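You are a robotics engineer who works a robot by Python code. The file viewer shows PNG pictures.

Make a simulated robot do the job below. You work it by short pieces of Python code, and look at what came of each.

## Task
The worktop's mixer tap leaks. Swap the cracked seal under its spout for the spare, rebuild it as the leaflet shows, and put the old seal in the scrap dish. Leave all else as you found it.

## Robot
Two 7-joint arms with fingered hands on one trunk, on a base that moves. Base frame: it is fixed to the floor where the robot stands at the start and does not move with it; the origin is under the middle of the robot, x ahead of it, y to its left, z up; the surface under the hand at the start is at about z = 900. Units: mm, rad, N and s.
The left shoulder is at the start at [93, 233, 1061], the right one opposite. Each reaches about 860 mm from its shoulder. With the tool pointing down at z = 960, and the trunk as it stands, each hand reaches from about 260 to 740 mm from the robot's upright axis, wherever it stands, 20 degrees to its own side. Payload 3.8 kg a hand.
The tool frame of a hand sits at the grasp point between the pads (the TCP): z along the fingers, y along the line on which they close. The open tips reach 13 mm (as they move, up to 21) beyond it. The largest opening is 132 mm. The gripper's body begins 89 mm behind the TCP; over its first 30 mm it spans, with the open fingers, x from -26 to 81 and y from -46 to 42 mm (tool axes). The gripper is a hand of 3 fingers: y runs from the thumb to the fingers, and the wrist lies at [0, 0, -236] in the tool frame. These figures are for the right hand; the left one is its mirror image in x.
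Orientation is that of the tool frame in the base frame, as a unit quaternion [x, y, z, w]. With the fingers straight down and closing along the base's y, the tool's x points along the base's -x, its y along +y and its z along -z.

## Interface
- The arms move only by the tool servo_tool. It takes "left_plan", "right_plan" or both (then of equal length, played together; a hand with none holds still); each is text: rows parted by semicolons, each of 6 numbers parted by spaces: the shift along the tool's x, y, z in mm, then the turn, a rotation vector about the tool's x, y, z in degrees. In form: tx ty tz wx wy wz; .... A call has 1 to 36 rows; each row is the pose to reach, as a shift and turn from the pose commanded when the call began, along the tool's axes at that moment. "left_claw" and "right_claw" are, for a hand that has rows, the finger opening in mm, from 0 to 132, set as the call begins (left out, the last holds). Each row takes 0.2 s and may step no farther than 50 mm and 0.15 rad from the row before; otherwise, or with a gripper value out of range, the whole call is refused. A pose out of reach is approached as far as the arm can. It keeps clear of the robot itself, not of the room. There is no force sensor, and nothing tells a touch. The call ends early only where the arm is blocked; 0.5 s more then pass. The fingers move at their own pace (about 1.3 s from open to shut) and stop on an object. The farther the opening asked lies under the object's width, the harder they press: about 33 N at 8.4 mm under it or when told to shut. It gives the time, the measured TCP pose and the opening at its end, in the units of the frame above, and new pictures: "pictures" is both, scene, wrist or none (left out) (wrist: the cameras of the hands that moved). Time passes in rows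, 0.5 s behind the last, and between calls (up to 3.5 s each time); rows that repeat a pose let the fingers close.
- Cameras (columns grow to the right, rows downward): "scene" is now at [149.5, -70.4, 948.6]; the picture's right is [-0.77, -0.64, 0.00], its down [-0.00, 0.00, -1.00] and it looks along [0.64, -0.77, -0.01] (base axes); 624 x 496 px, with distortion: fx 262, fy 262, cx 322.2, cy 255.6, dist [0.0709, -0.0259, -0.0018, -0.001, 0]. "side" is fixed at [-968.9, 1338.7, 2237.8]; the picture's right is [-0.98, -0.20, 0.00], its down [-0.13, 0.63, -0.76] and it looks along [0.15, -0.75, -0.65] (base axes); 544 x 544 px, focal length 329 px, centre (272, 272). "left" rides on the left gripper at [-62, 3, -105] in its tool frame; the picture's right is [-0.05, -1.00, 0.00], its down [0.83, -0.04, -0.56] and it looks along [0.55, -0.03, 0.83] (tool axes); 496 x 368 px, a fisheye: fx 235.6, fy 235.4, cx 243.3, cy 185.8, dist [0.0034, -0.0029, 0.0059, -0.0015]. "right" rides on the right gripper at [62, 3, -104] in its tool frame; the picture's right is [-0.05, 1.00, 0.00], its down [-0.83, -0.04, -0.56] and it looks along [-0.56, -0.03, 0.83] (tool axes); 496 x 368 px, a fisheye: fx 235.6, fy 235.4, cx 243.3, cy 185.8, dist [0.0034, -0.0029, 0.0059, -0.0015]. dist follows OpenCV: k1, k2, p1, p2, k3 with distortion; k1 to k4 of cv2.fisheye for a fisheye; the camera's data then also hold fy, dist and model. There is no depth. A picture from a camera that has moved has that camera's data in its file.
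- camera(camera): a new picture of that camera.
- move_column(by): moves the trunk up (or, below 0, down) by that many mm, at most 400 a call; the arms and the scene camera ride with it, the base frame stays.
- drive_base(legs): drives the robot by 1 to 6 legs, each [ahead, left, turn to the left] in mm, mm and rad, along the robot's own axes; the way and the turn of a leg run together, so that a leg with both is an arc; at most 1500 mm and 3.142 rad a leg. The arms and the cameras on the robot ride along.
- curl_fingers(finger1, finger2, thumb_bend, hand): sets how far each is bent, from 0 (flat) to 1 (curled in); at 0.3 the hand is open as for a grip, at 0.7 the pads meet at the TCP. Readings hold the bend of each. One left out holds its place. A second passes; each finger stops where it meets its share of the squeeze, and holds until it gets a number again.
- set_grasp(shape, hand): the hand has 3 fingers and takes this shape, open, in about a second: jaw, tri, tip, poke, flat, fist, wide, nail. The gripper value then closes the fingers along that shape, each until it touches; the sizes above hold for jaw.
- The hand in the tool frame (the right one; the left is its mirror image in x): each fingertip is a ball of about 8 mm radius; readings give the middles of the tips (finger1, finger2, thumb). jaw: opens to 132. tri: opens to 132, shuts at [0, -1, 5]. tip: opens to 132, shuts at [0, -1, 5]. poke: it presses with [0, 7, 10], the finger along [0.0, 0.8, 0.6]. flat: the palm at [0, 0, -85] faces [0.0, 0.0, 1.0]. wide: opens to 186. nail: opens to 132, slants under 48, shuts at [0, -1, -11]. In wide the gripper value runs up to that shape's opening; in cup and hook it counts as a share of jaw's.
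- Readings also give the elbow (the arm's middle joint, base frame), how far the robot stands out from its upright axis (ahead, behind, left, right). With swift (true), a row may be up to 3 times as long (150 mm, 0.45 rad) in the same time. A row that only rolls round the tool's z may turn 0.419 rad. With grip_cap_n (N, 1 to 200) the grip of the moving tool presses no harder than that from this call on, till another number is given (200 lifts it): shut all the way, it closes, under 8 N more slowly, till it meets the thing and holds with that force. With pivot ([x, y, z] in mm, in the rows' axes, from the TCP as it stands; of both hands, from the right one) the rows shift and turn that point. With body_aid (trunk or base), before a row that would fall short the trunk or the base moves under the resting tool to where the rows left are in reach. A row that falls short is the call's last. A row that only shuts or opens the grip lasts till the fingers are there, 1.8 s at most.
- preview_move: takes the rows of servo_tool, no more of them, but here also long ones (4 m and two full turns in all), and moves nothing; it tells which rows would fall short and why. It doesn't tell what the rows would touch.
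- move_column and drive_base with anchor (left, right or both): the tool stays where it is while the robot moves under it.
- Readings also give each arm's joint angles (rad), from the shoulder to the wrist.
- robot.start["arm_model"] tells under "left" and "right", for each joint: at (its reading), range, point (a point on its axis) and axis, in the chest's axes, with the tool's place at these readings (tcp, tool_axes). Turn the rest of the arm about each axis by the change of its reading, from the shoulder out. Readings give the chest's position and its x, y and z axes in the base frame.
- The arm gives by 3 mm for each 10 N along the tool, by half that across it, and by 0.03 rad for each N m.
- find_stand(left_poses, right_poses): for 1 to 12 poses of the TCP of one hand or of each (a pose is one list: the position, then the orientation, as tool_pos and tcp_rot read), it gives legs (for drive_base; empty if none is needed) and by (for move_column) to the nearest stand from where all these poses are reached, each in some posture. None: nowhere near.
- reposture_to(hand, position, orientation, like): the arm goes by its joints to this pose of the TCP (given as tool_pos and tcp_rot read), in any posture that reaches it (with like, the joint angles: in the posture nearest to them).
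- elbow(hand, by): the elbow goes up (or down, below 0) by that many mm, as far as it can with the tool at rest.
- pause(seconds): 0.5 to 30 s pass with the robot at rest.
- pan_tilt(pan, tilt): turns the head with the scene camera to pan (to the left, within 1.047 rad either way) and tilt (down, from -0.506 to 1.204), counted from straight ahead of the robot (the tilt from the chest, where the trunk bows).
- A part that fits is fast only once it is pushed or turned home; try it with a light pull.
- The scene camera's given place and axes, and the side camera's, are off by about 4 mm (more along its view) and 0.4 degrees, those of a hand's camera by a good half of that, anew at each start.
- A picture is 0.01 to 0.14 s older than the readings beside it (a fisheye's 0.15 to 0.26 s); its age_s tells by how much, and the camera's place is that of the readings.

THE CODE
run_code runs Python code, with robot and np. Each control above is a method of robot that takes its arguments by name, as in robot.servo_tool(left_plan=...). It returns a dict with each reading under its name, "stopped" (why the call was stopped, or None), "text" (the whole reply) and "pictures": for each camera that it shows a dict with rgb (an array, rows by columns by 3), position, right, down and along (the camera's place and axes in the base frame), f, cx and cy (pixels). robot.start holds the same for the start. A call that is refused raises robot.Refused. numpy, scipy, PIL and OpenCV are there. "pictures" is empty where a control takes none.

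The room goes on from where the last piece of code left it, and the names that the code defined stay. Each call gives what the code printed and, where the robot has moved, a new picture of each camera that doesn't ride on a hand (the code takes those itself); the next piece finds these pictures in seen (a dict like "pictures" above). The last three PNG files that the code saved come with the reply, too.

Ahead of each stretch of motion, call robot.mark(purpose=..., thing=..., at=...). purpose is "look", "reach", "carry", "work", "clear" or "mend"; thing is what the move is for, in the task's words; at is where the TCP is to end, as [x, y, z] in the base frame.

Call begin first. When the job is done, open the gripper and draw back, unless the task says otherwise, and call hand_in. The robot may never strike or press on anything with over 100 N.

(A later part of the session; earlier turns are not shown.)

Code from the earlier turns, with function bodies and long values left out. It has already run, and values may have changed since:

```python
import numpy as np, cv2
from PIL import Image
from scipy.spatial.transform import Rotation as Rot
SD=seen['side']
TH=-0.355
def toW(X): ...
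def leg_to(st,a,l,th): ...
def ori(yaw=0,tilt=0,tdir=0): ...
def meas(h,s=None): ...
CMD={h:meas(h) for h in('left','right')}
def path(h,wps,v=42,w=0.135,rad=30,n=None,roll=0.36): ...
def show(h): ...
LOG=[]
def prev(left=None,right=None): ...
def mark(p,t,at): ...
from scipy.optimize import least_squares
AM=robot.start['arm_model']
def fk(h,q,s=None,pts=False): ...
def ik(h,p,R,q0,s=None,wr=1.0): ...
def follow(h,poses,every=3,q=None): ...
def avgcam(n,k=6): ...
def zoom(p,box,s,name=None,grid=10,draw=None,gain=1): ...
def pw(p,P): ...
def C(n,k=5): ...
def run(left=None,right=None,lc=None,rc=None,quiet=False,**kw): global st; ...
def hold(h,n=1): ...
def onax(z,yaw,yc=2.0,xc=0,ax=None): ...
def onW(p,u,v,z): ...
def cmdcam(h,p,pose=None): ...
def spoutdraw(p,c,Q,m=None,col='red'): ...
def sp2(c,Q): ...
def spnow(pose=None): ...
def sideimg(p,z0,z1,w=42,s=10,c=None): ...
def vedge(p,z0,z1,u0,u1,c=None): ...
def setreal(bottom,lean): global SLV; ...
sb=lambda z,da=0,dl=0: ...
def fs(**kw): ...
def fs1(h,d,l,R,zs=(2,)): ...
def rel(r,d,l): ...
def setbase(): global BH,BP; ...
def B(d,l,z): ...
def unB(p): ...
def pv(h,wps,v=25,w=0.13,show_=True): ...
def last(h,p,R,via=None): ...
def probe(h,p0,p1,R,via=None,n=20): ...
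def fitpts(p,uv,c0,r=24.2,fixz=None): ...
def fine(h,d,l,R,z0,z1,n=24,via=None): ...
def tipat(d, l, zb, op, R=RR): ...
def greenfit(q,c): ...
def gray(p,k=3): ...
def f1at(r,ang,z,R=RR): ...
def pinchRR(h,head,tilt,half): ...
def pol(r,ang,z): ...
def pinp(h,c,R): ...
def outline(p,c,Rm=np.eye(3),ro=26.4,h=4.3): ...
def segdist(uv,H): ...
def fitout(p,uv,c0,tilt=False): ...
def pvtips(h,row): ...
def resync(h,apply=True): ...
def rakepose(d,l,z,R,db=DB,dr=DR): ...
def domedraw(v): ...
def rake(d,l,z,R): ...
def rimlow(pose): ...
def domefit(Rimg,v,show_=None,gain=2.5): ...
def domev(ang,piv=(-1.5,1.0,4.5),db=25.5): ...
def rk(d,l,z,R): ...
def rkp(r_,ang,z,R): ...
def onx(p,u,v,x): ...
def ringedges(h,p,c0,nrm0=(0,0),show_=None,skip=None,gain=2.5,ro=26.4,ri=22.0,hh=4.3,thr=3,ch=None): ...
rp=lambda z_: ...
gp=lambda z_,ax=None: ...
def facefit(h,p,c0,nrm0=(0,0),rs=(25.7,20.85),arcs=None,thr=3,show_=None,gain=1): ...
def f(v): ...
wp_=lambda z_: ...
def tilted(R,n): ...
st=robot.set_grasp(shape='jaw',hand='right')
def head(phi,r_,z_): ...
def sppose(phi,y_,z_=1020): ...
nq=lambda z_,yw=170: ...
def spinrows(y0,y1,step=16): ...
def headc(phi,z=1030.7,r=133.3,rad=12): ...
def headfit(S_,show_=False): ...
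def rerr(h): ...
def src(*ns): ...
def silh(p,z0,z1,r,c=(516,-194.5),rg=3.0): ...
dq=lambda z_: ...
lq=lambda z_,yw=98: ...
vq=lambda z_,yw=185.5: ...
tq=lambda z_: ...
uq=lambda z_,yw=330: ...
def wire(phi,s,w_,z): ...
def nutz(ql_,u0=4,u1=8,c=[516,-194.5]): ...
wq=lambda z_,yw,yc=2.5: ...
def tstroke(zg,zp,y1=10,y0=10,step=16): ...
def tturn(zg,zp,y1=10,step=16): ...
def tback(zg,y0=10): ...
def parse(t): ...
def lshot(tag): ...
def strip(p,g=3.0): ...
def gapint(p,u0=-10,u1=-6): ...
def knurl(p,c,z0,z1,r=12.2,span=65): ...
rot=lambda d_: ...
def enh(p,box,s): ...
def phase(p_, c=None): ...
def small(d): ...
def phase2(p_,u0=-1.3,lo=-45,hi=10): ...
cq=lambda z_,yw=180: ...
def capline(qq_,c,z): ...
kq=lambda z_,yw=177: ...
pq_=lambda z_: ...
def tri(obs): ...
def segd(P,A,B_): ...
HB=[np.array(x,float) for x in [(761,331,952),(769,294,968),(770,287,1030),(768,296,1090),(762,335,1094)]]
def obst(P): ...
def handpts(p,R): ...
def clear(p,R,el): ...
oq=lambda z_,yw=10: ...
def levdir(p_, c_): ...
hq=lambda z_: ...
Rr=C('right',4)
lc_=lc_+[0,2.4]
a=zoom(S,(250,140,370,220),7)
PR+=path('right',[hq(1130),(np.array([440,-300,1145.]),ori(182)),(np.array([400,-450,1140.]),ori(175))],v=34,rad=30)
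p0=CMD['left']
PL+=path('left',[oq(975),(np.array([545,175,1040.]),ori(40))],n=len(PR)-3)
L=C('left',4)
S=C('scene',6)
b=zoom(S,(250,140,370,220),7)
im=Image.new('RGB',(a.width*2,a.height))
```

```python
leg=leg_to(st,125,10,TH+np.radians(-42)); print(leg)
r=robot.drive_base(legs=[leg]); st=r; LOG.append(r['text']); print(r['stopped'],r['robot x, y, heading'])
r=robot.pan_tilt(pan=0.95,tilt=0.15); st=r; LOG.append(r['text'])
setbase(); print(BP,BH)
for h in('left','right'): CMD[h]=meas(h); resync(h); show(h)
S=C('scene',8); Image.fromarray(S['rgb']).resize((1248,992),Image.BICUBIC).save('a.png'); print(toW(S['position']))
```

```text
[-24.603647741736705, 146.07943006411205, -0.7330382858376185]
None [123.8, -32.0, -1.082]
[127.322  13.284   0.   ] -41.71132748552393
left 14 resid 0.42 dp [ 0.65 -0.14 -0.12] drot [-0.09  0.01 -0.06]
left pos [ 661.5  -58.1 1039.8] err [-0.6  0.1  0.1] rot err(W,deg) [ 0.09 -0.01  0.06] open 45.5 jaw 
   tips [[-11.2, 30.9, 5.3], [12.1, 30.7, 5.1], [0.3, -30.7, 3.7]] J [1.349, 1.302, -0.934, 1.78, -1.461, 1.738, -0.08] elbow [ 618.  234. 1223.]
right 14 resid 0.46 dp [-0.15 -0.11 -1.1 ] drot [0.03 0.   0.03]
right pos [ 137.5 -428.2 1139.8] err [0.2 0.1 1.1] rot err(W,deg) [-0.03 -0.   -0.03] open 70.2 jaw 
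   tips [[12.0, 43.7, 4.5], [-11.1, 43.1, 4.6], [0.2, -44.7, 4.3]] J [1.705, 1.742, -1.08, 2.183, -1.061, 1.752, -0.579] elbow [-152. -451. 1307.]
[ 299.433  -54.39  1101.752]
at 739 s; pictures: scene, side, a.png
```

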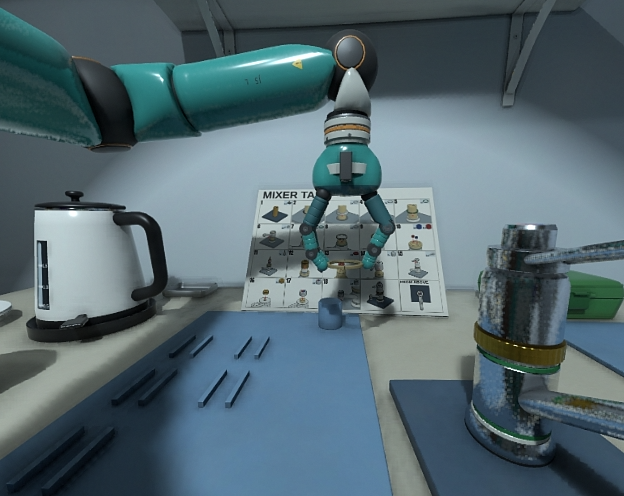

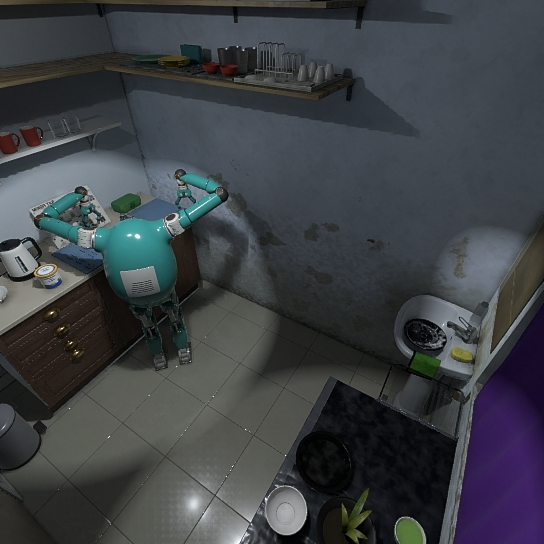

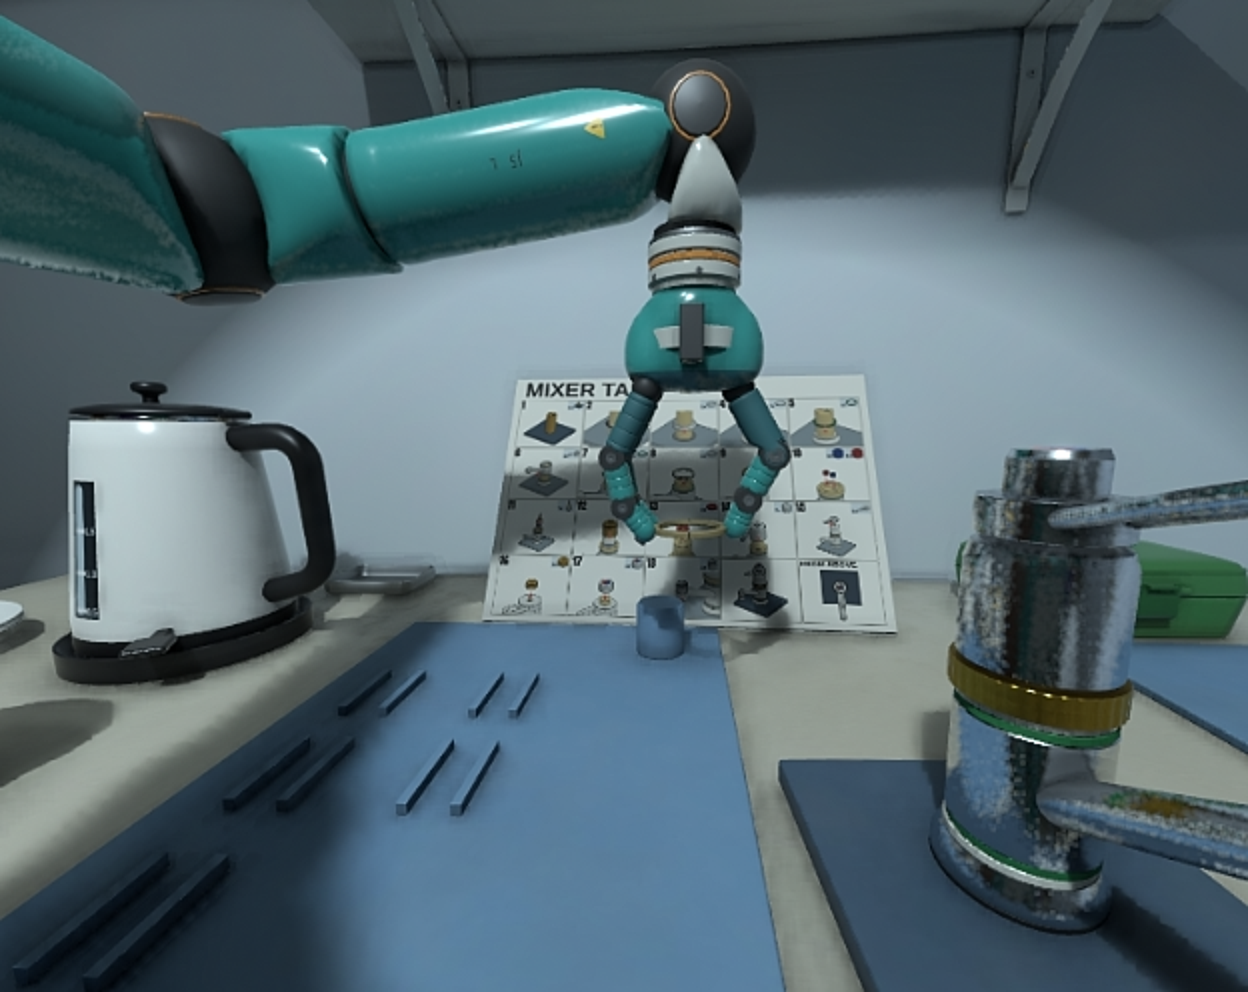

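```python
import inspect
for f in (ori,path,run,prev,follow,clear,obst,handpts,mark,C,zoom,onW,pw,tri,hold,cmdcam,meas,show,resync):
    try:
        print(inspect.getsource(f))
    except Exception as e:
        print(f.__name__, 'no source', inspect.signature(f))
show()
```

```text
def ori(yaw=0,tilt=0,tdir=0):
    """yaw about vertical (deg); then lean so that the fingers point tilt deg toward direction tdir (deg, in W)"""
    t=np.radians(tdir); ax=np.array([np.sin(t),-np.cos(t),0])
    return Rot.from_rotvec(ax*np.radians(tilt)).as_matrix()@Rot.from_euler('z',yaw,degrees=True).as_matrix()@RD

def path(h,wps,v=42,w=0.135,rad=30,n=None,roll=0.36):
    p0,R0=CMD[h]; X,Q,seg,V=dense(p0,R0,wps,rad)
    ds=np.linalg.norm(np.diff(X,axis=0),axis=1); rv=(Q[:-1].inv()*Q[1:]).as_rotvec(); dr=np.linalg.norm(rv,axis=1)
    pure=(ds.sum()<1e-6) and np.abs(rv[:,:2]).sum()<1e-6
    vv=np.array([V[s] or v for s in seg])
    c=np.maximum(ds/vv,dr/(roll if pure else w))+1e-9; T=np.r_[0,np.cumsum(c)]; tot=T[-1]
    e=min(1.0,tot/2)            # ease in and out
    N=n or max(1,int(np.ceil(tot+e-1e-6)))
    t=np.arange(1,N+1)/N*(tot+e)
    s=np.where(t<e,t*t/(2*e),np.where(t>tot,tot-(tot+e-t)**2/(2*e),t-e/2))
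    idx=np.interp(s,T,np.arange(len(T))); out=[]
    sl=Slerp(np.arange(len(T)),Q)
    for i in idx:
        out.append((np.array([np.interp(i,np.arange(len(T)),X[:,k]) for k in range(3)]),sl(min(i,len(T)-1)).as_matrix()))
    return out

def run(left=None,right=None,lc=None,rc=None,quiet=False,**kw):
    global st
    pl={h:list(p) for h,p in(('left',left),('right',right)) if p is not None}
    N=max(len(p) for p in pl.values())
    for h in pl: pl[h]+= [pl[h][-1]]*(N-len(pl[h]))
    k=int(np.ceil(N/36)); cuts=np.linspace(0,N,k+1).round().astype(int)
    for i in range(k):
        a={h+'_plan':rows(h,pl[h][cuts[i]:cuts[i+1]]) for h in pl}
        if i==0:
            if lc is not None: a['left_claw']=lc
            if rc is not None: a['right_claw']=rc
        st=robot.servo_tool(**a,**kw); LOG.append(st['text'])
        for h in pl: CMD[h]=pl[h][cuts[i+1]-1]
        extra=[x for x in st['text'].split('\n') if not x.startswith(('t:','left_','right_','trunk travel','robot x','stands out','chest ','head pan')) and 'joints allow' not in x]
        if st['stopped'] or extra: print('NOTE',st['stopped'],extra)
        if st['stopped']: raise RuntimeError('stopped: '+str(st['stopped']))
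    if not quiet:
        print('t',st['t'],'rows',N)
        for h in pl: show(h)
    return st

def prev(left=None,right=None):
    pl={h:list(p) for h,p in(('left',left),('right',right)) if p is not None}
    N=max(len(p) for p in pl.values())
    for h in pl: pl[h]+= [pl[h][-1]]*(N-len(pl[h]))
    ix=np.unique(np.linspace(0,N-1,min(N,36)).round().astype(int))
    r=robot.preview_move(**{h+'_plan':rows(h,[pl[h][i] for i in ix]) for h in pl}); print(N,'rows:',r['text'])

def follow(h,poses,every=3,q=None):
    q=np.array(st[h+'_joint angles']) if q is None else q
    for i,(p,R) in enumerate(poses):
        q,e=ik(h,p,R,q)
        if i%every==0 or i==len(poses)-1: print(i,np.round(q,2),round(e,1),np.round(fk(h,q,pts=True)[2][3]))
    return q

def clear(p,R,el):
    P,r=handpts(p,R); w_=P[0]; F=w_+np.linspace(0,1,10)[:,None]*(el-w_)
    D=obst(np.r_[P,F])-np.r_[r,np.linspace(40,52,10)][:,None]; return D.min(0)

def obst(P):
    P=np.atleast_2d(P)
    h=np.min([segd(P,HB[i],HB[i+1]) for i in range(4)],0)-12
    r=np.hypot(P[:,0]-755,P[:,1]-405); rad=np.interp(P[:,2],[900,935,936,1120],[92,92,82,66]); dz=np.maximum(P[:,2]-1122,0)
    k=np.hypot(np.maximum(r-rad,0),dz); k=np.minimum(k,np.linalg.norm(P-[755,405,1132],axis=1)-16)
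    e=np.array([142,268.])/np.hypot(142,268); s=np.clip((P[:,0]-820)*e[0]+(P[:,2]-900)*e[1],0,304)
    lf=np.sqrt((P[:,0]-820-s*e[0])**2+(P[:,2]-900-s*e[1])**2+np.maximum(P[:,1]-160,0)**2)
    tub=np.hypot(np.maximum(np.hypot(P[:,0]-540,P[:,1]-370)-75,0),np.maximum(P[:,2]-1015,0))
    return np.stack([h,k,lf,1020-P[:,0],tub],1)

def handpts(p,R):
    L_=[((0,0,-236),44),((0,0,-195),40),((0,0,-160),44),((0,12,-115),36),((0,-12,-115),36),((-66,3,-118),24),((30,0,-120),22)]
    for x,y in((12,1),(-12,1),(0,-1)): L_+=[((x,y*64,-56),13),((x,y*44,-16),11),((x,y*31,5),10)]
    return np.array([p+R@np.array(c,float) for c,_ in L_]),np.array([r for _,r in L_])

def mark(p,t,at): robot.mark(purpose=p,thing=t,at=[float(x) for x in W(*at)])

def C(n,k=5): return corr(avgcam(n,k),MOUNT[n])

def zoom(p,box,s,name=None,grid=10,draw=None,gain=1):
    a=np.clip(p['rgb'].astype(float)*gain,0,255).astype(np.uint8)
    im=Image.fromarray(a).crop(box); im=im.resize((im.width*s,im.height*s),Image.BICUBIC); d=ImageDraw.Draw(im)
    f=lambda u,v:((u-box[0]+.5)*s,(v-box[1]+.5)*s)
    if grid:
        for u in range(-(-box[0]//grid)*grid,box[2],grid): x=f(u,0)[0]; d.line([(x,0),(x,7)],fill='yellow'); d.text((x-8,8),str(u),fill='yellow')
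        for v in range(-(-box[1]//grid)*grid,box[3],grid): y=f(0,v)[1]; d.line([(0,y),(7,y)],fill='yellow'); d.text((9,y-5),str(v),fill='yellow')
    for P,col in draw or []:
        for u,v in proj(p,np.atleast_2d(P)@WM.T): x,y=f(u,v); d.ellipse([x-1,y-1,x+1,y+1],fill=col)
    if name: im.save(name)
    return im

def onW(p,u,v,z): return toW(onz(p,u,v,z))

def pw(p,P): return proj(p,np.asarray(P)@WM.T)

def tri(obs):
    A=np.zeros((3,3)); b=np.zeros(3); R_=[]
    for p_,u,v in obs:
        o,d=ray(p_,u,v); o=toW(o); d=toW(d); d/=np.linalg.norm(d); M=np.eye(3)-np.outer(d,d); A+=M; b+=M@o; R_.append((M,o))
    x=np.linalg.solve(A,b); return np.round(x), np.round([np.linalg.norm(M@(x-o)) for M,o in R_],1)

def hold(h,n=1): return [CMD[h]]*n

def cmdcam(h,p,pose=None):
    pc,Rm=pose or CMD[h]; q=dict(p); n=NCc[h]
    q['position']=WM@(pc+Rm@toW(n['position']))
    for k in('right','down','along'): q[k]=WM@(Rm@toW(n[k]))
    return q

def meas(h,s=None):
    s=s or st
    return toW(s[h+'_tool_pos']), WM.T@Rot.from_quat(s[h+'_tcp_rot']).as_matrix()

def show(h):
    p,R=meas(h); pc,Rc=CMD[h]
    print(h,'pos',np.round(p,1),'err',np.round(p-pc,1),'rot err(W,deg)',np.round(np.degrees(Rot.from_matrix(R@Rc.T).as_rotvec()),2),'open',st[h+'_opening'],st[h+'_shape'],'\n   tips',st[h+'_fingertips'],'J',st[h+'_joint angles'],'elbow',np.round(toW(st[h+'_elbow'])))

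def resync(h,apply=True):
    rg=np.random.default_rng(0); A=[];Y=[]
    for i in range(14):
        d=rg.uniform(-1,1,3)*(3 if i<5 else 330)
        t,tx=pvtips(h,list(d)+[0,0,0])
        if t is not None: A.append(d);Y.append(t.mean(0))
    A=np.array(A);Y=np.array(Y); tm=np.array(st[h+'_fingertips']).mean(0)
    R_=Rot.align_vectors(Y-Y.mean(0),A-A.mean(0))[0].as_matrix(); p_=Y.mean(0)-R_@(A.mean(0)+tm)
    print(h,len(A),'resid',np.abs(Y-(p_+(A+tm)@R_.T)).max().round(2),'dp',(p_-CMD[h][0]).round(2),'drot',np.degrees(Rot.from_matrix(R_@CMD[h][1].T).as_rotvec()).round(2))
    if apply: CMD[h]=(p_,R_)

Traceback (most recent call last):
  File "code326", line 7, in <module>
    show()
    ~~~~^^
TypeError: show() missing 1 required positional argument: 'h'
at 739 s; pictures: none, as the robot has not moved
```

```python
show('left'); show('right')
S=C('scene'); SD=C('side'); Lp=C('left')
Image.fromarray(np.clip(S['rgb'],0,255).astype(np.uint8)).resize((1248,992),Image.BICUBIC).save('s.png')
sq=np.array([[a,l,916] for a in np.linspace(890,975,12) for l in (275,365)]+[[a,l,916] for l in np.linspace(275,365,12) for a in (890,975)])
zoom(S,(140,255,240,320),14,'z.png',draw=[(sq,'red')])
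Image.fromarray(np.clip(Lp['rgb'],0,255).astype(np.uint8)).resize((992,736),Image.BICUBIC).save('l.png')
print(pw(SD,[[932,319,916]]))
```

```text
left pos [ 661.5  -58.1 1039.8] err [-0.6  0.1  0.1] rot err(W,deg) [ 0.09 -0.01  0.06] open 45.5 jaw 
   tips [[-11.2, 30.9, 5.3], [12.1, 30.7, 5.1], [0.3, -30.7, 3.7]] J [1.349, 1.302, -0.934, 1.78, -1.461, 1.738, -0.08] elbow [ 618.  234. 1223.]
right pos [ 137.5 -428.2 1139.8] err [0.2 0.1 1.1] rot err(W,deg) [-0.03 -0.   -0.03] open 70.2 jaw 
   tips [[12.0, 43.7, 4.5], [-11.1, 43.1, 4.6], [0.2, -44.7, 4.3]] J [1.705, 1.742, -1.08, 2.183, -1.061, 1.752, -0.579] elbow [-152. -451. 1307.]
Traceback (most recent call last):
  File "code327", line 2, in <module>
    S=C('scene'); SD=C('side'); Lp=C('left')
                     ~^^^^^^^^
  File "code20", line 3, in C
    def C(n,k=5): return corr(avgcam(n,k),MOUNT[n])
                                          ~~~~~^^^
KeyError: 'side'
at 739 s; pictures: none, as the robot has not moved
```

```python
SD=avgcam('side',5); Lp=C('left')
Image.fromarray(np.clip(S['rgb'],0,255).astype(np.uint8)).resize((1248,992),Image.BICUBIC).save('s.png')
sq=np.array([[a,l,916] for a in np.linspace(890,975,12) for l in (275,365)]+[[a,l,916] for l in np.linspace(275,365,12) for a in (890,975)])
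zoom(S,(140,255,240,320),14,'z.png',draw=[(sq,'red')])
Image.fromarray(np.clip(Lp['rgb'],0,255).astype(np.uint8)).resize((992,736),Image.BICUBIC).save('l.png')
print(pw(SD,[[932,319,916]]))
```

```text
[[ 24.828 255.571]]
at 739 s; pictures: s.png, z.png, l.png
```

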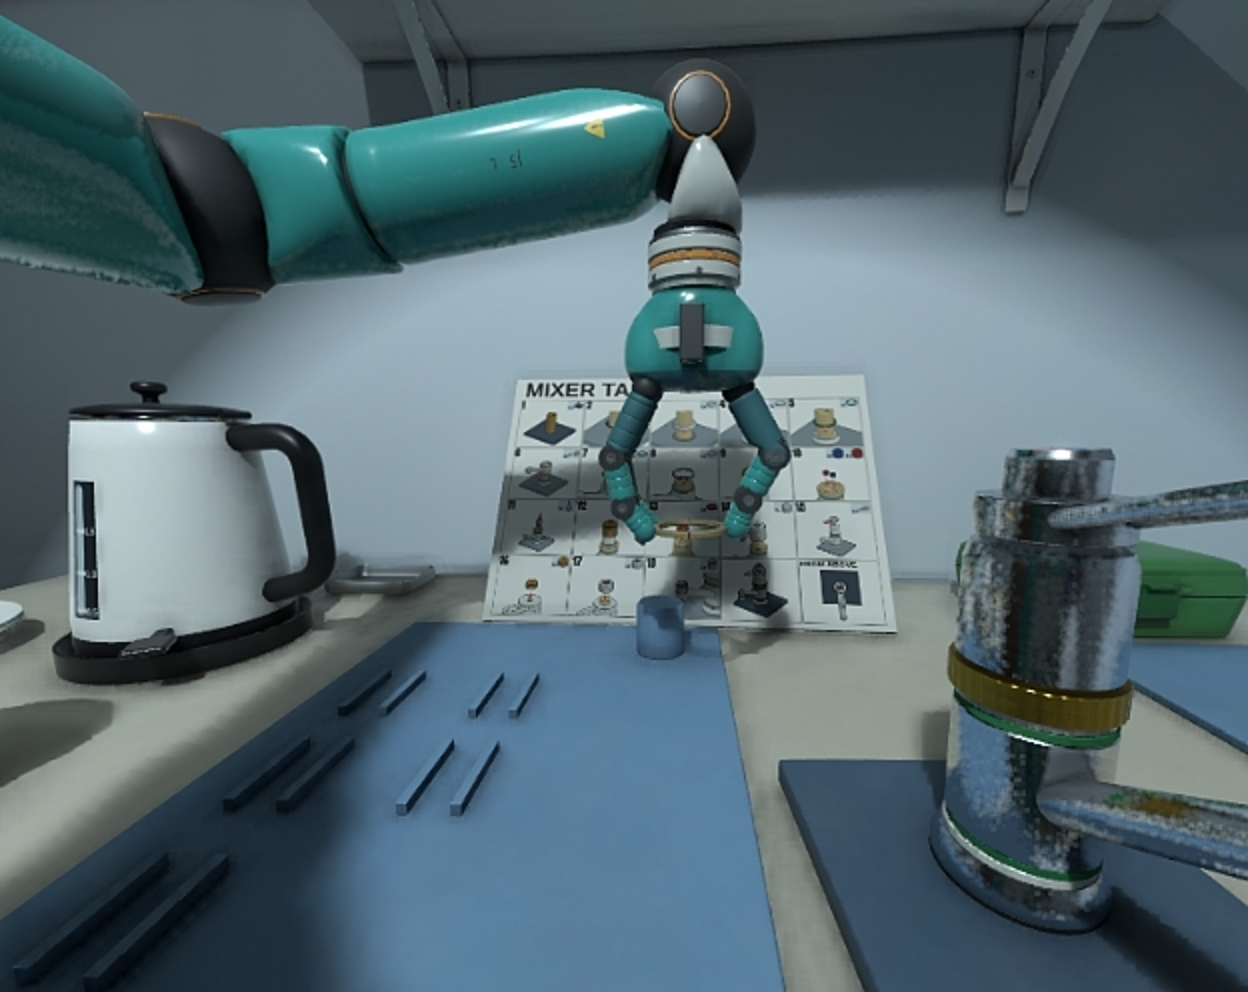

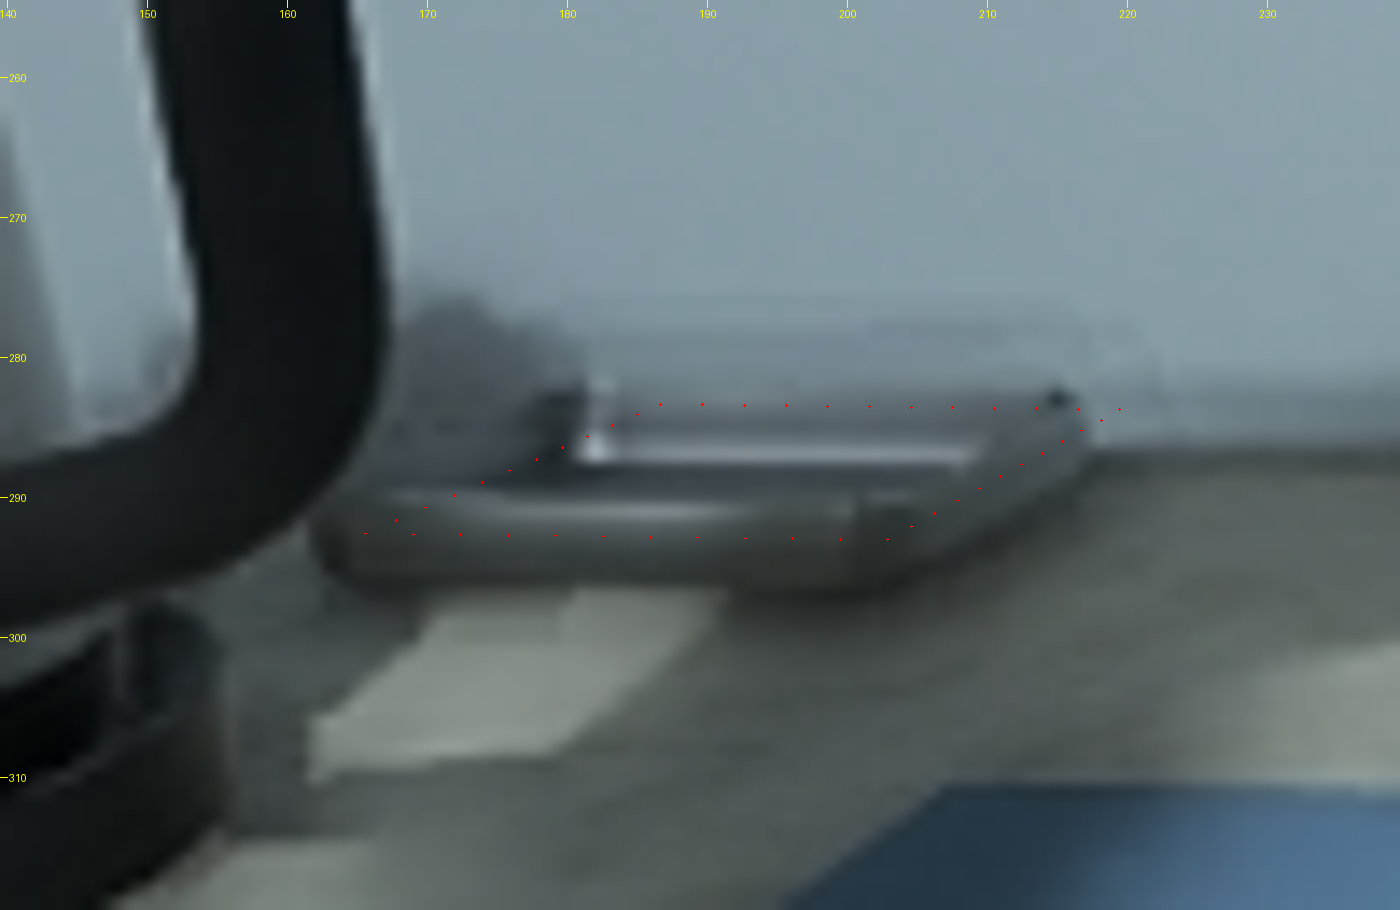

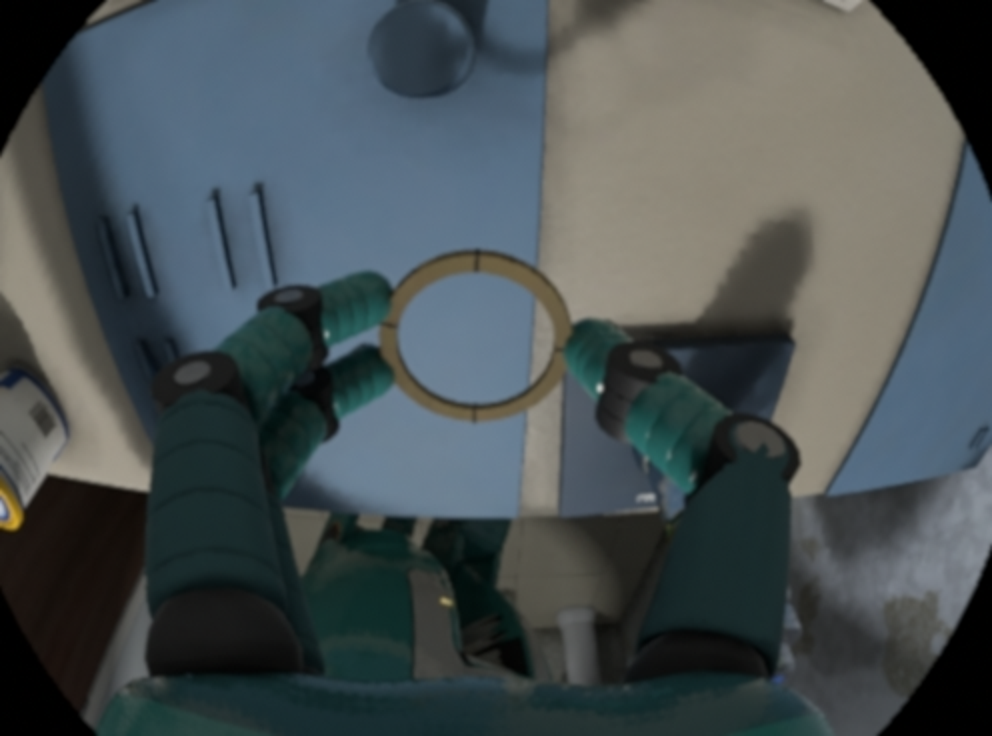

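```python
zoom(SD,(0,200,260,400),7,'sd.png',draw=[(sq,'red')],gain=1.3)
for nm,(u,v,z) in dict(nearbot_l=(165,296,900.3),nearbot_r=(201,296.5,900.3),farbot_r=(217,287.5,900.3)).items(): print(nm,onW(S,u,v,z).round())
for z in(916,920,924):
    print(z,[onW(S,u,v,z).round() for u,v in((161.5,290),(201.5,290),(217,283),(181,282.5))])
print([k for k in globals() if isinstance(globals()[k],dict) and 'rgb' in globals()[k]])
```

```text
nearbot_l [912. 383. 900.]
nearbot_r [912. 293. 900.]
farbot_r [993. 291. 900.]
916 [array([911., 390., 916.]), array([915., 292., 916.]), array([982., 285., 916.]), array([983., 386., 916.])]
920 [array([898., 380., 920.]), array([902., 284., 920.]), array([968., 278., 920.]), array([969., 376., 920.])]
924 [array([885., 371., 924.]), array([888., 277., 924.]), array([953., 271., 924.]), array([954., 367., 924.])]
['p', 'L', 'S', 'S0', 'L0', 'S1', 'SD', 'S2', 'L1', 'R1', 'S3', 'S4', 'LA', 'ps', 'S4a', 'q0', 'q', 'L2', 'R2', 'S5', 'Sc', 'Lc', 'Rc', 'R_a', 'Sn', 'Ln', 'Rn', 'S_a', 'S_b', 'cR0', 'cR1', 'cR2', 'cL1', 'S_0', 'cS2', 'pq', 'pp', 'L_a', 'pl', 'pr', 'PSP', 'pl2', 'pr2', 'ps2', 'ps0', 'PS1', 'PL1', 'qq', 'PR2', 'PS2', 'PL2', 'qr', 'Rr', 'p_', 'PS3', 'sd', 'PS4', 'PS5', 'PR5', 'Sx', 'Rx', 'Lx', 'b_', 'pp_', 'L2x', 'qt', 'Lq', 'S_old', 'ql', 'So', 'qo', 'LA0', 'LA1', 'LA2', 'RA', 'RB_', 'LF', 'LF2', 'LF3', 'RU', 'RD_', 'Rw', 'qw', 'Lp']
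at 739 s; pictures: sd.png
```

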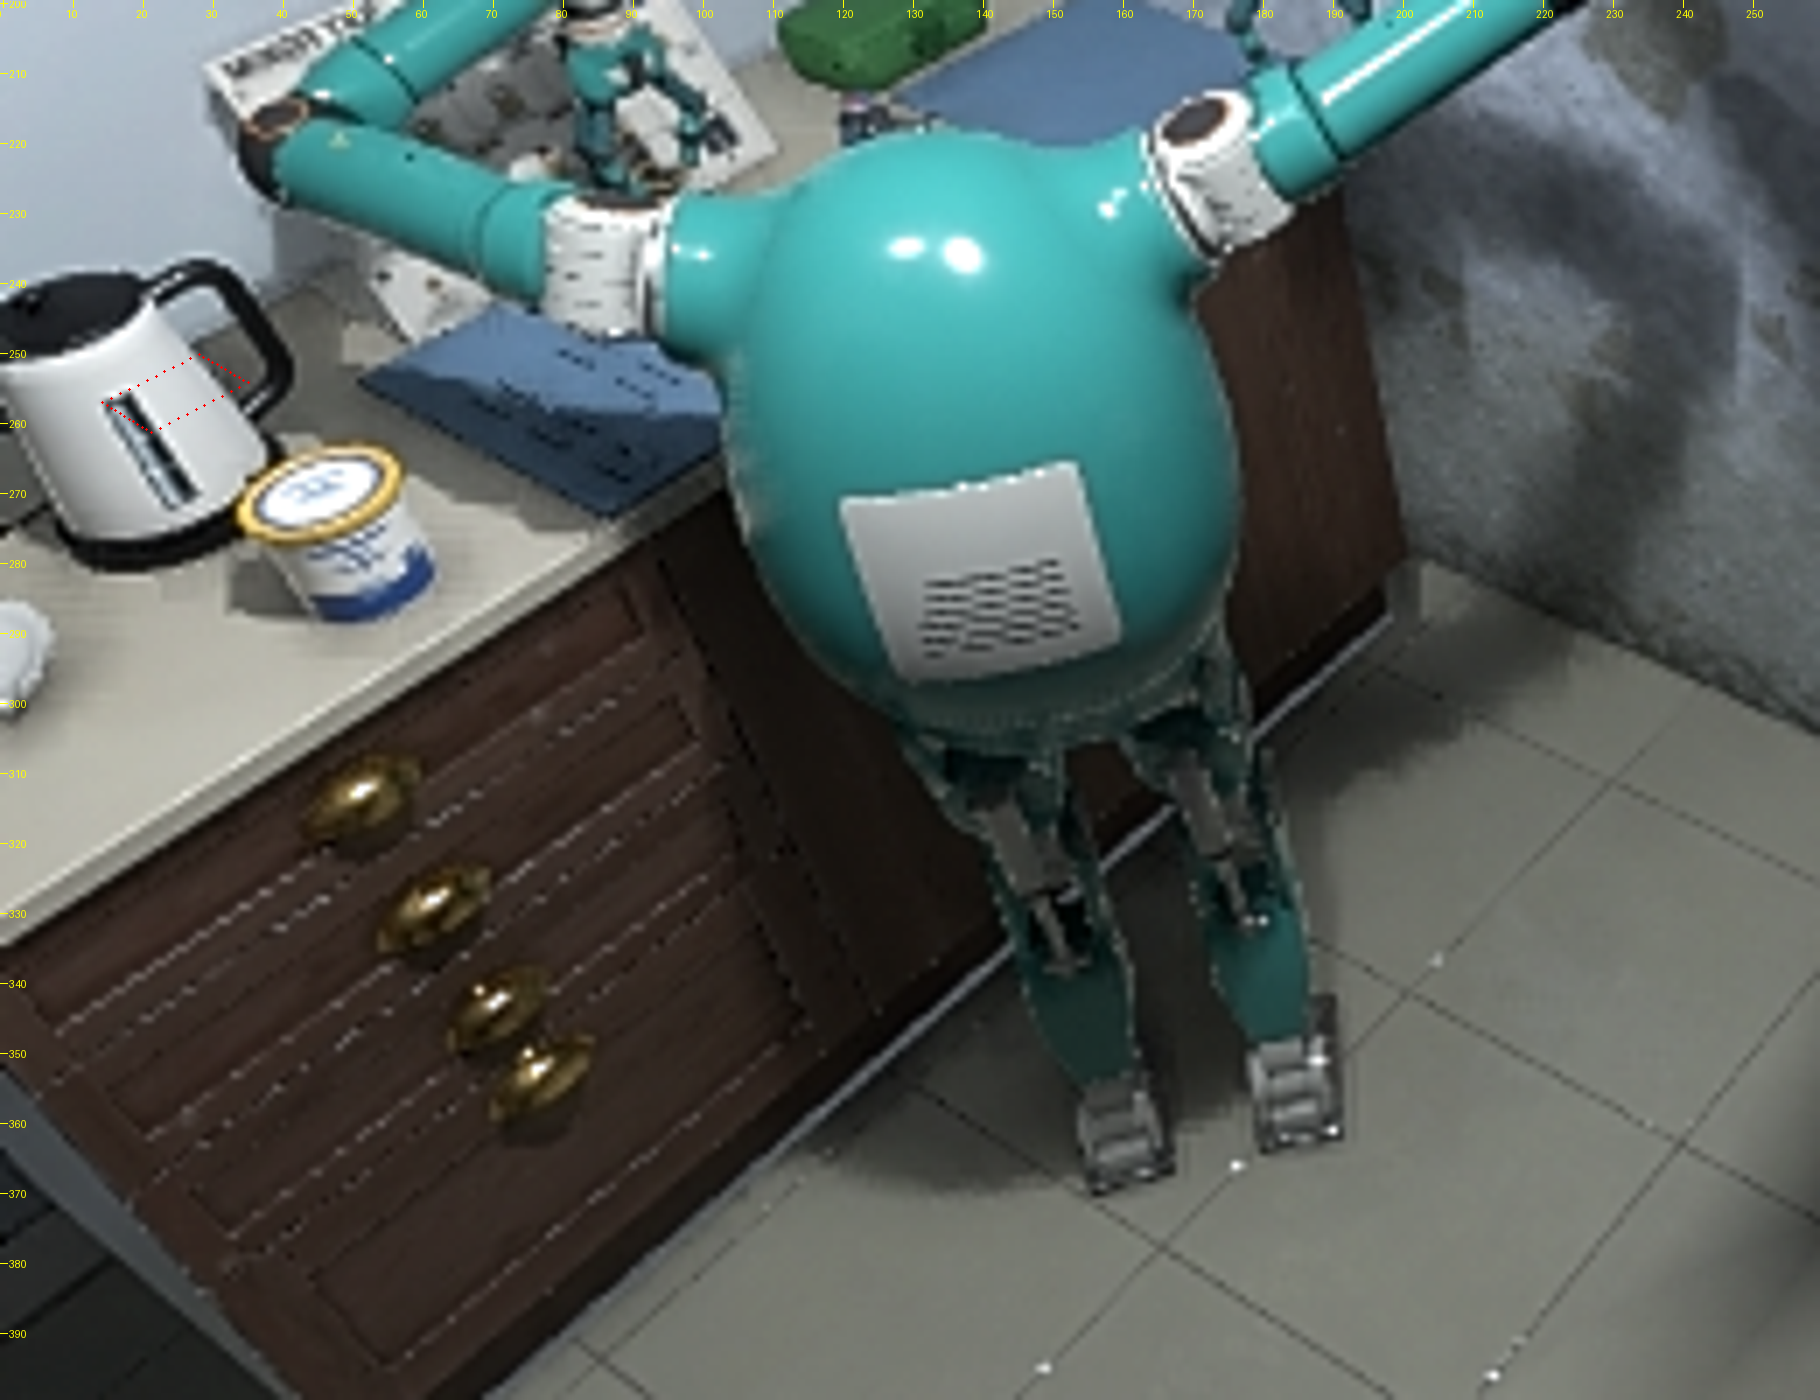

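```python
np.set_printoptions(suppress=True,linewidth=170)
print(HB)
Rf=ori(55,25,55)
wps=[((700,130,1040),ori(35,15,55)),((800,212,1000),Rf),((880,280,975),Rf),((935,325,950),Rf)]
P=path('left',wps,v=40)
print(len(P))
q=np.array(st['left_joint angles'])
for i,(p,R) in enumerate(P):
    q,e=ik('left',p,R,q); el=fk('left',q,pts=True)[2][3]
    print(i,p.round(),q.round(2),round(e,1),el.round(),clear(p,R,el).round())
prev(left=P)
```

```text
[array([761., 331., 952.]), array([769., 294., 968.]), array([ 770.,  287., 1030.]), array([ 768.,  296., 1090.]), array([ 762.,  335., 1094.])]
15
0 [ 665.  -42. 1040.] [ 1.34  1.34 -0.93  1.81 -1.46  1.74 -0.04] 0.0 [ 616.  246. 1226.] [146. 126. 178. 267. 170.]
1 [ 672.   -8. 1040.] [ 1.31  1.43 -0.93  1.87 -1.47  1.74  0.05] 0.0 [ 608.  273. 1234.] [152. 121. 177. 265. 171.]
2 [ 679.   26. 1040.] [ 1.28  1.52 -0.94  1.92 -1.48  1.73  0.13] 0.0 [ 597.  298. 1243.] [161. 122. 169. 264. 177.]
3 [ 686.   61. 1040.] [ 1.25  1.61 -0.94  1.96 -1.49  1.72  0.2 ] 0.0 [ 585.  320. 1252.] [174. 128. 160. 263. 185.]
4 [ 693.   95. 1040.] [ 1.22  1.69 -0.95  1.99 -1.5   1.71  0.27] 0.0 [ 571.  341. 1262.] [155. 138. 151. 263. 186.]
5 [ 704.  127. 1038.] [ 1.19  1.75 -0.97  1.99 -1.53  1.7   0.32] 0.0 [ 560.  355. 1269.] [126. 148. 137. 258. 167.]
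6 [ 728.  153. 1029.] [ 1.16  1.79 -1.    1.95 -1.59  1.66  0.35] 0.0 [ 554.  363. 1271.] [ 93. 138. 109. 243. 155.]
7 [ 756.  176. 1018.] [ 1.12  1.79 -1.03  1.88 -1.66  1.62  0.37] 0.0 [ 554.  364. 1268.] [ 64. 113.  78. 216. 151.]
8 [ 784.  199. 1007.] [ 1.09  1.77 -1.05  1.8  -1.73  1.59  0.4 ] 0.0 [ 556.  363. 1263.] [ 37.  91.  50. 186. 152.]
9 [812. 222. 997.] [ 1.07  1.76 -1.08  1.69 -1.77  1.54  0.38] 0.0 [ 559.  361. 1258.] [ 16.  70.  29. 157. 158.]
10 [839. 245. 988.] [ 1.05  1.74 -1.09  1.57 -1.78  1.48  0.27] 0.0 [ 562.  359. 1252.] [ -5.  50.  19. 129. 168.]
11 [867. 269. 979.] [ 1.03  1.71 -1.11  1.42 -1.78  1.43  0.16] 0.0 [ 567.  354. 1244.] [  2.  35.  42. 101. 169.]
12 [895. 292. 968.] [ 1.02  1.66 -1.12  1.25 -1.78  1.38  0.05] 0.0 [ 575.  345. 1232.] [ 29.  31.  55.  73. 159.]
13 [922. 314. 956.] [ 1.02  1.58 -1.12  1.04 -1.78  1.34 -0.09] 0.0 [ 586.  330. 1216.] [ 44.  36.  62.  46. 146.]
14 [935. 325. 950.] [ 1.03  1.53 -1.13  0.93 -1.78  1.31 -0.16] 0.0 [ 592.  319. 1206.] [ 37.  40.  66.  33. 138.]
15 rows: every row is in reach
left fingertips at the last pose, as now bent (base frame): [[982.0, 13.0, 951.0], [964.0, 0.0, 940.0], [1008.0, -45.0, 946.0]]
at 739 s; pictures: scene, side
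```

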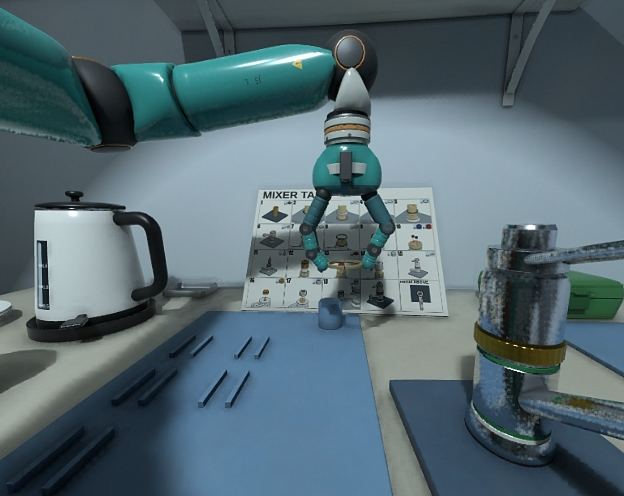

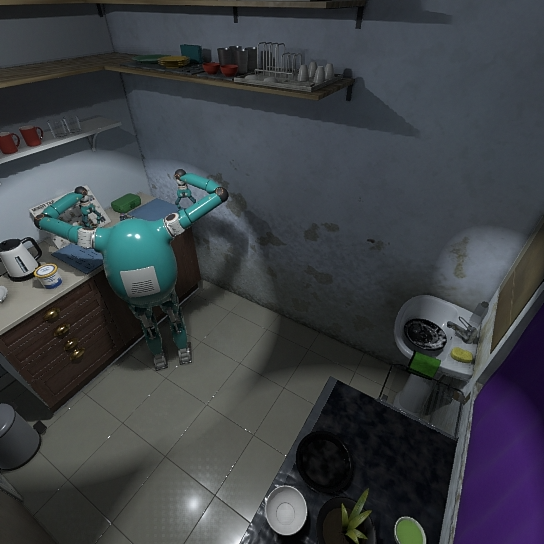

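```python
from scipy.optimize import minimize
def evalpath(P,verbose=False):
    q=np.array(st['left_joint angles']); out=[]
    for i,(p,R) in enumerate(P):
        q,e=ik('left',p,R,q); el=fk('left',q,pts=True)[2][3]; c=clear(p,R,el); out.append(np.r_[c,e])
        if verbose: print(i,p.round(),q.round(2),round(e,1),el.round(),c.round())
    return np.array(out)
print(onW(S,230,287,900.3).round(), onW(S,207,310.5,901.5).round())
for tilt,yaw,tdir in((25,55,55),(20,55,55),(15,55,55),(15,35,40),(20,20,40),(20,0,30),(25,30,30),(10,30,30),(20,45,70)):
    Rf=ori(yaw,tilt,tdir)
    for fin in((935,325,928),(950,335,928)):
        wps=[((720,140,1090),ori(yaw*.6,tilt*.6,tdir)),((830,245,1090),Rf),((905,300,1010),Rf),(fin,Rf)]
        o=evalpath(path('left',wps,v=40)); print(tilt,yaw,tdir,fin,o[:,:5].min(0).round(),o[-1].round(),o[:,5].max().round(1))
```

```text
[999. 257. 900.] [816. 227. 902.]
25 55 55 (935, 325, 928) [  9.  31.  46.  33. 127.] [ 21.  31.  60.  33. 127.   0.] 0.0
25 55 55 (950, 335, 928) [  7.  30.  45.  18. 120.] [ 18.  30.  61.  18. 120.   0.] 0.0
20 55 55 (935, 325, 928) [ 10.  29.  48.  31. 125.] [ 23.  29.  70.  31. 125.   0.] 0.0
20 55 55 (950, 335, 928) [  8.  31.  48.  16. 118.] [ 19.  31.  73.  16. 118.   0.] 0.0
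15 55 55 (935, 325, 928) [ 11.  28.  50.  28. 121.] [ 23.  28.  81.  28. 121.   0.] 0.0
15 55 55 (950, 335, 928) [  9.  32.  50.  13. 126.] [ 25.  44.  86.  13. 126.   1.] 0.7
15 35 40 (935, 325, 928) [ 13.  19.  48.  34. 127.] [ 26.  19.  95.  34. 127.   0.] 0.0
15 35 40 (950, 335, 928) [ 13.  21.  48.  19. 118.] [ 20.  21.  99.  19. 118.   0.] 0.0
20 20 40 (935, 325, 928) [ 15.  20.  43.  34. 133.] [ 22.  20.  87.  34. 133.   0.] 0.0
20 20 40 (950, 335, 928) [ 17.  17.  43.  19. 125.] [ 21.  17.  92.  19. 125.   0.] 0.0
20 0 30 (935, 325, 928) [ 21.  16.  53.  33. 137.] [ 23.  16.  95.  33. 137.   0.] 0.0
20 0 30 (950, 335, 928) [ 20.  13.  52.  18. 129.] [ 21.  13. 104.  18. 129.   0.] 0.0
25 30 30 (935, 325, 928) [  7.  16.  47.  54. 140.] [ 18.  16.  91.  54. 140.   0.] 0.0
25 30 30 (950, 335, 928) [  8.  12.  47.  39. 134.] [ 18.  12.  98.  39. 134.   0.] 0.0
10 30 30 (935, 325, 928) [ 13.  17.  50.  24. 120.] [ 23.  17. 107.  24. 120.   0.] 0.0
10 30 30 (950, 335, 928) [ 14.  27.  51.   9. 122.] [ 21.  27. 115.   9. 122.   4.] 4.1
20 45 70 (935, 325, 928) [ 19.  40.  39.  32. 119.] [ 25.  43.  54.  32. 119.   0.] 0.0
20 45 70 (950, 335, 928) [ 17.  40.  38.  17. 127.] [ 33.  53.  59.  17. 130.   3.] 3.2
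at 739 s; pictures: none, as the robot has not moved
```

```python
print(np.round(AM['left']['range'],2))
q0=np.array(st['left_joint angles']); print(fk('left',q0,pts=True)[2][0].round(),fk('left',q0,pts=True)[2][1].round())
def ikel(h,p,R,q0,ez):
    rg=np.array(AM[h]['range']); q0=np.clip(q0,rg[:,0]+1e-3,rg[:,1]-1e-3)
    def f(q):
        a,B,Pt=fk(h,q,pts=True); return np.r_[a-p,200*Rot.from_matrix(B@R.T).as_rotvec(),0.05*(Pt[3][2]-ez)]
    r=least_squares(f,q0,bounds=(rg[:,0],rg[:,1])); return r.x,np.linalg.norm(r.fun[:6])
def evalpath(P,verbose=False,q=None):
    q=np.array(st['left_joint angles']) if q is None else q; out=[]
    for i,(p,R) in enumerate(P):
        q,e=ik('left',p,R,q); el=fk('left',q,pts=True)[2][3]; c=clear(p,R,el); out.append(np.r_[c,e])
        if verbose: print(i,p.round(),q.round(2),round(e,1),el.round(),c.round())
    return np.array(out)
for ez in(1223,1280,1330,1380):
    q,e=ikel('left',*CMD['left'],q0,ez); print('elbow',fk('left',q,pts=True)[2][3].round(),q.round(2))
    for tilt,yaw,tdir in((20,45,70),(22,45,60),(25,40,60)):
        Rf=ori(yaw,tilt,tdir); fin=(945,330,928)
        wps=[((720,130,1110),ori(yaw*.6,tilt*.6,tdir)),((845,250,1110),Rf),((920,305,1020),Rf),(fin,Rf)]
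        o=evalpath(path('left',wps,v=40),q=q); print('  ',tilt,yaw,tdir,fin,o[:,:5].min(0).round(),o[-1].round(),o[:,5].max().round(1))
```

```text
[[-1.15  2.97]
 [-0.4   2.57]
 [-2.57  2.57]
 [ 0.03  2.51]
 [-2.86  2.86]
 [-2.01  2.01]
 [-3.    3.  ]]
[ 243.  142. 1181.] [ 302.  175. 1194.]
elbow [ 619.  233. 1223.] [ 1.35  1.3  -0.94  1.78 -1.46  1.74 -0.08]
   20 45 70 (945, 330, 928) [ 31.  48.  41.  22. 125.] [ 31.  51.  55.  22. 125.   0.] 0.0
   22 45 60 (945, 330, 928) [ 20.  35.  42.  27. 118.] [ 20.  35.  59.  27. 118.   0.] 0.0
   25 40 60 (945, 330, 928) [ 20.  35.  38.  30. 119.] [ 20.  35.  52.  30. 119.   0.] 0.0
elbow [ 609.  236. 1280.] [ 1.67  1.38 -1.39  1.79 -1.32  1.53 -0.12]
   20 45 70 (945, 330, 928) [ 33.  48.  41.  22. 131.] [ 33.  51.  55.  22. 131.   0.] 0.0
   22 45 60 (945, 330, 928) [ 31.  44.  42.  27. 141.] [ 31.  45.  59.  27. 141.   0.] 0.0
   25 40 60 (945, 330, 928) [ 31.  45.  38.  30. 144.] [ 31.  47.  52.  30. 144.   0.] 0.0
elbow [ 593.  228. 1330.] [ 2.01  1.37 -1.85  1.79 -1.2   1.35 -0.18]
   20 45 70 (945, 330, 928) [ 33.  48.  41.  22. 137.] [ 36.  51.  55.  22. 137.   0.] 0.0
   22 45 60 (945, 330, 928) [ 31.  44.  42.  27. 160.] [ 40.  47.  59.  27. 160.   0.] 0.0
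   25 40 60 (945, 330, 928) [ 32.  45.  38.  30. 164.] [ 41.  48.  52.  30. 164.   0.] 0.0
elbow [ 570.  207. 1380.] [ 2.31  1.28 -2.28  1.78 -1.02  1.16 -0.28]
   20 45 70 (945, 330, 928) [ 33.  48.  41.  22. 142.] [ 38.  51.  55.  22. 142.   0.] 0.0
   22 45 60 (945, 330, 928) [ 31.  44.  42.  27. 174.] [ 47.  47.  59.  27. 174.   0.] 0.0
   25 40 60 (945, 330, 928) [ 32.  45.  38.  30. 180.] [ 48.  48.  52.  30. 180.   0.] 0.0
at 739 s; pictures: none, as the robot has not moved
```

```python
Rf=ori(45,20,70)
wps=[((720,130,1105),ori(27,12,70)),((850,254,1100),Rf)]
P=path('left',wps,v=40)
o=evalpath(P,True); prev(left=P)
assert o[:,:5].min()>28
mark('carry','old seal',(850,254,1100))
run(left=P)
Lp=C('left'); S2_=C('scene')
zoom(Lp,(0,0,496,368),3,'l.png',grid=20,draw=[(sq,'red')],gain=1.4)
Image.fromarray(np.clip(S2_['rgb'],0,255).astype(np.uint8)).resize((1248,992),Image.BICUBIC).save('s.png')
```

```text
0 [ 667.  -41. 1046.] [ 1.35  1.34 -0.93  1.8  -1.45  1.75 -0.06] 0.0 [ 616.  245. 1228.] [147. 128. 178. 264. 172.]
1 [ 678.   -6. 1058.] [ 1.34  1.43 -0.92  1.82 -1.44  1.78 -0.02] 0.0 [ 608.  269. 1239.] [156. 126. 177. 256. 177.]
2 [ 689.   29. 1070.] [ 1.34  1.51 -0.92  1.83 -1.42  1.81  0.01] 0.0 [ 599.  292. 1250.] [166. 128. 176. 249. 184.]
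3 [ 700.   64. 1082.] [ 1.33  1.59 -0.92  1.82 -1.42  1.84  0.03] 0.0 [ 588.  312. 1260.] [174. 134. 169. 241. 193.]
4 [ 710.   99. 1094.] [ 1.33  1.66 -0.92  1.81 -1.42  1.87  0.04] 0.0 [ 576.  329. 1269.] [147. 143. 163. 234. 202.]
5 [ 726.  133. 1103.] [ 1.32  1.71 -0.93  1.76 -1.45  1.89  0.03] 0.0 [ 567.  342. 1275.] [116. 150. 150. 222. 202.]
6 [ 753.  161. 1104.] [ 1.3   1.74 -0.94  1.68 -1.5   1.89 -0.02] 0.0 [ 563.  348. 1276.] [ 83. 129. 126. 199. 198.]
7 [ 781.  188. 1103.] [ 1.29  1.74 -0.96  1.58 -1.56  1.88 -0.07] 0.0 [ 563.  348. 1275.] [ 55. 103.  99. 176. 201.]
8 [ 809.  214. 1102.] [ 1.29  1.72 -0.98  1.47 -1.63  1.86 -0.12] 0.0 [ 565.  346. 1272.] [ 38.  81.  76. 152. 205.]
9 [ 836.  241. 1101.] [ 1.29  1.7  -1.    1.33 -1.7   1.85 -0.17] 0.0 [ 571.  339. 1268.] [ 31.  65.  56. 128. 201.]
10 [ 850.  254. 1100.] [ 1.3   1.68 -1.01  1.26 -1.74  1.84 -0.2 ] 0.0 [ 574.  335. 1266.] [ 32.  60.  49. 117. 199.]
11 rows: every row is in reach
left fingertips at the last pose, as now bent (base frame): [[883.0, -24.0, 1104.0], [862.0, -33.0, 1096.0], [899.0, -84.0, 1092.0]]
t 741.8 rows 11
left pos [ 849.2  253.4 1100.1] err [-0.8 -0.6  0.1] rot err(W,deg) [-0.13 -0.04 -0.18] open 45.2 jaw 
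   tips [[-11.2, 30.9, 5.3], [12.1, 30.7, 5.1], [0.3, -30.7, 3.7]] J [1.25, 1.674, -0.949, 1.262, -1.754, 1.852, -0.199] elbow [ 576.  338. 1262.]
at 742 s; pictures: scene, side, l.png, s.png
```

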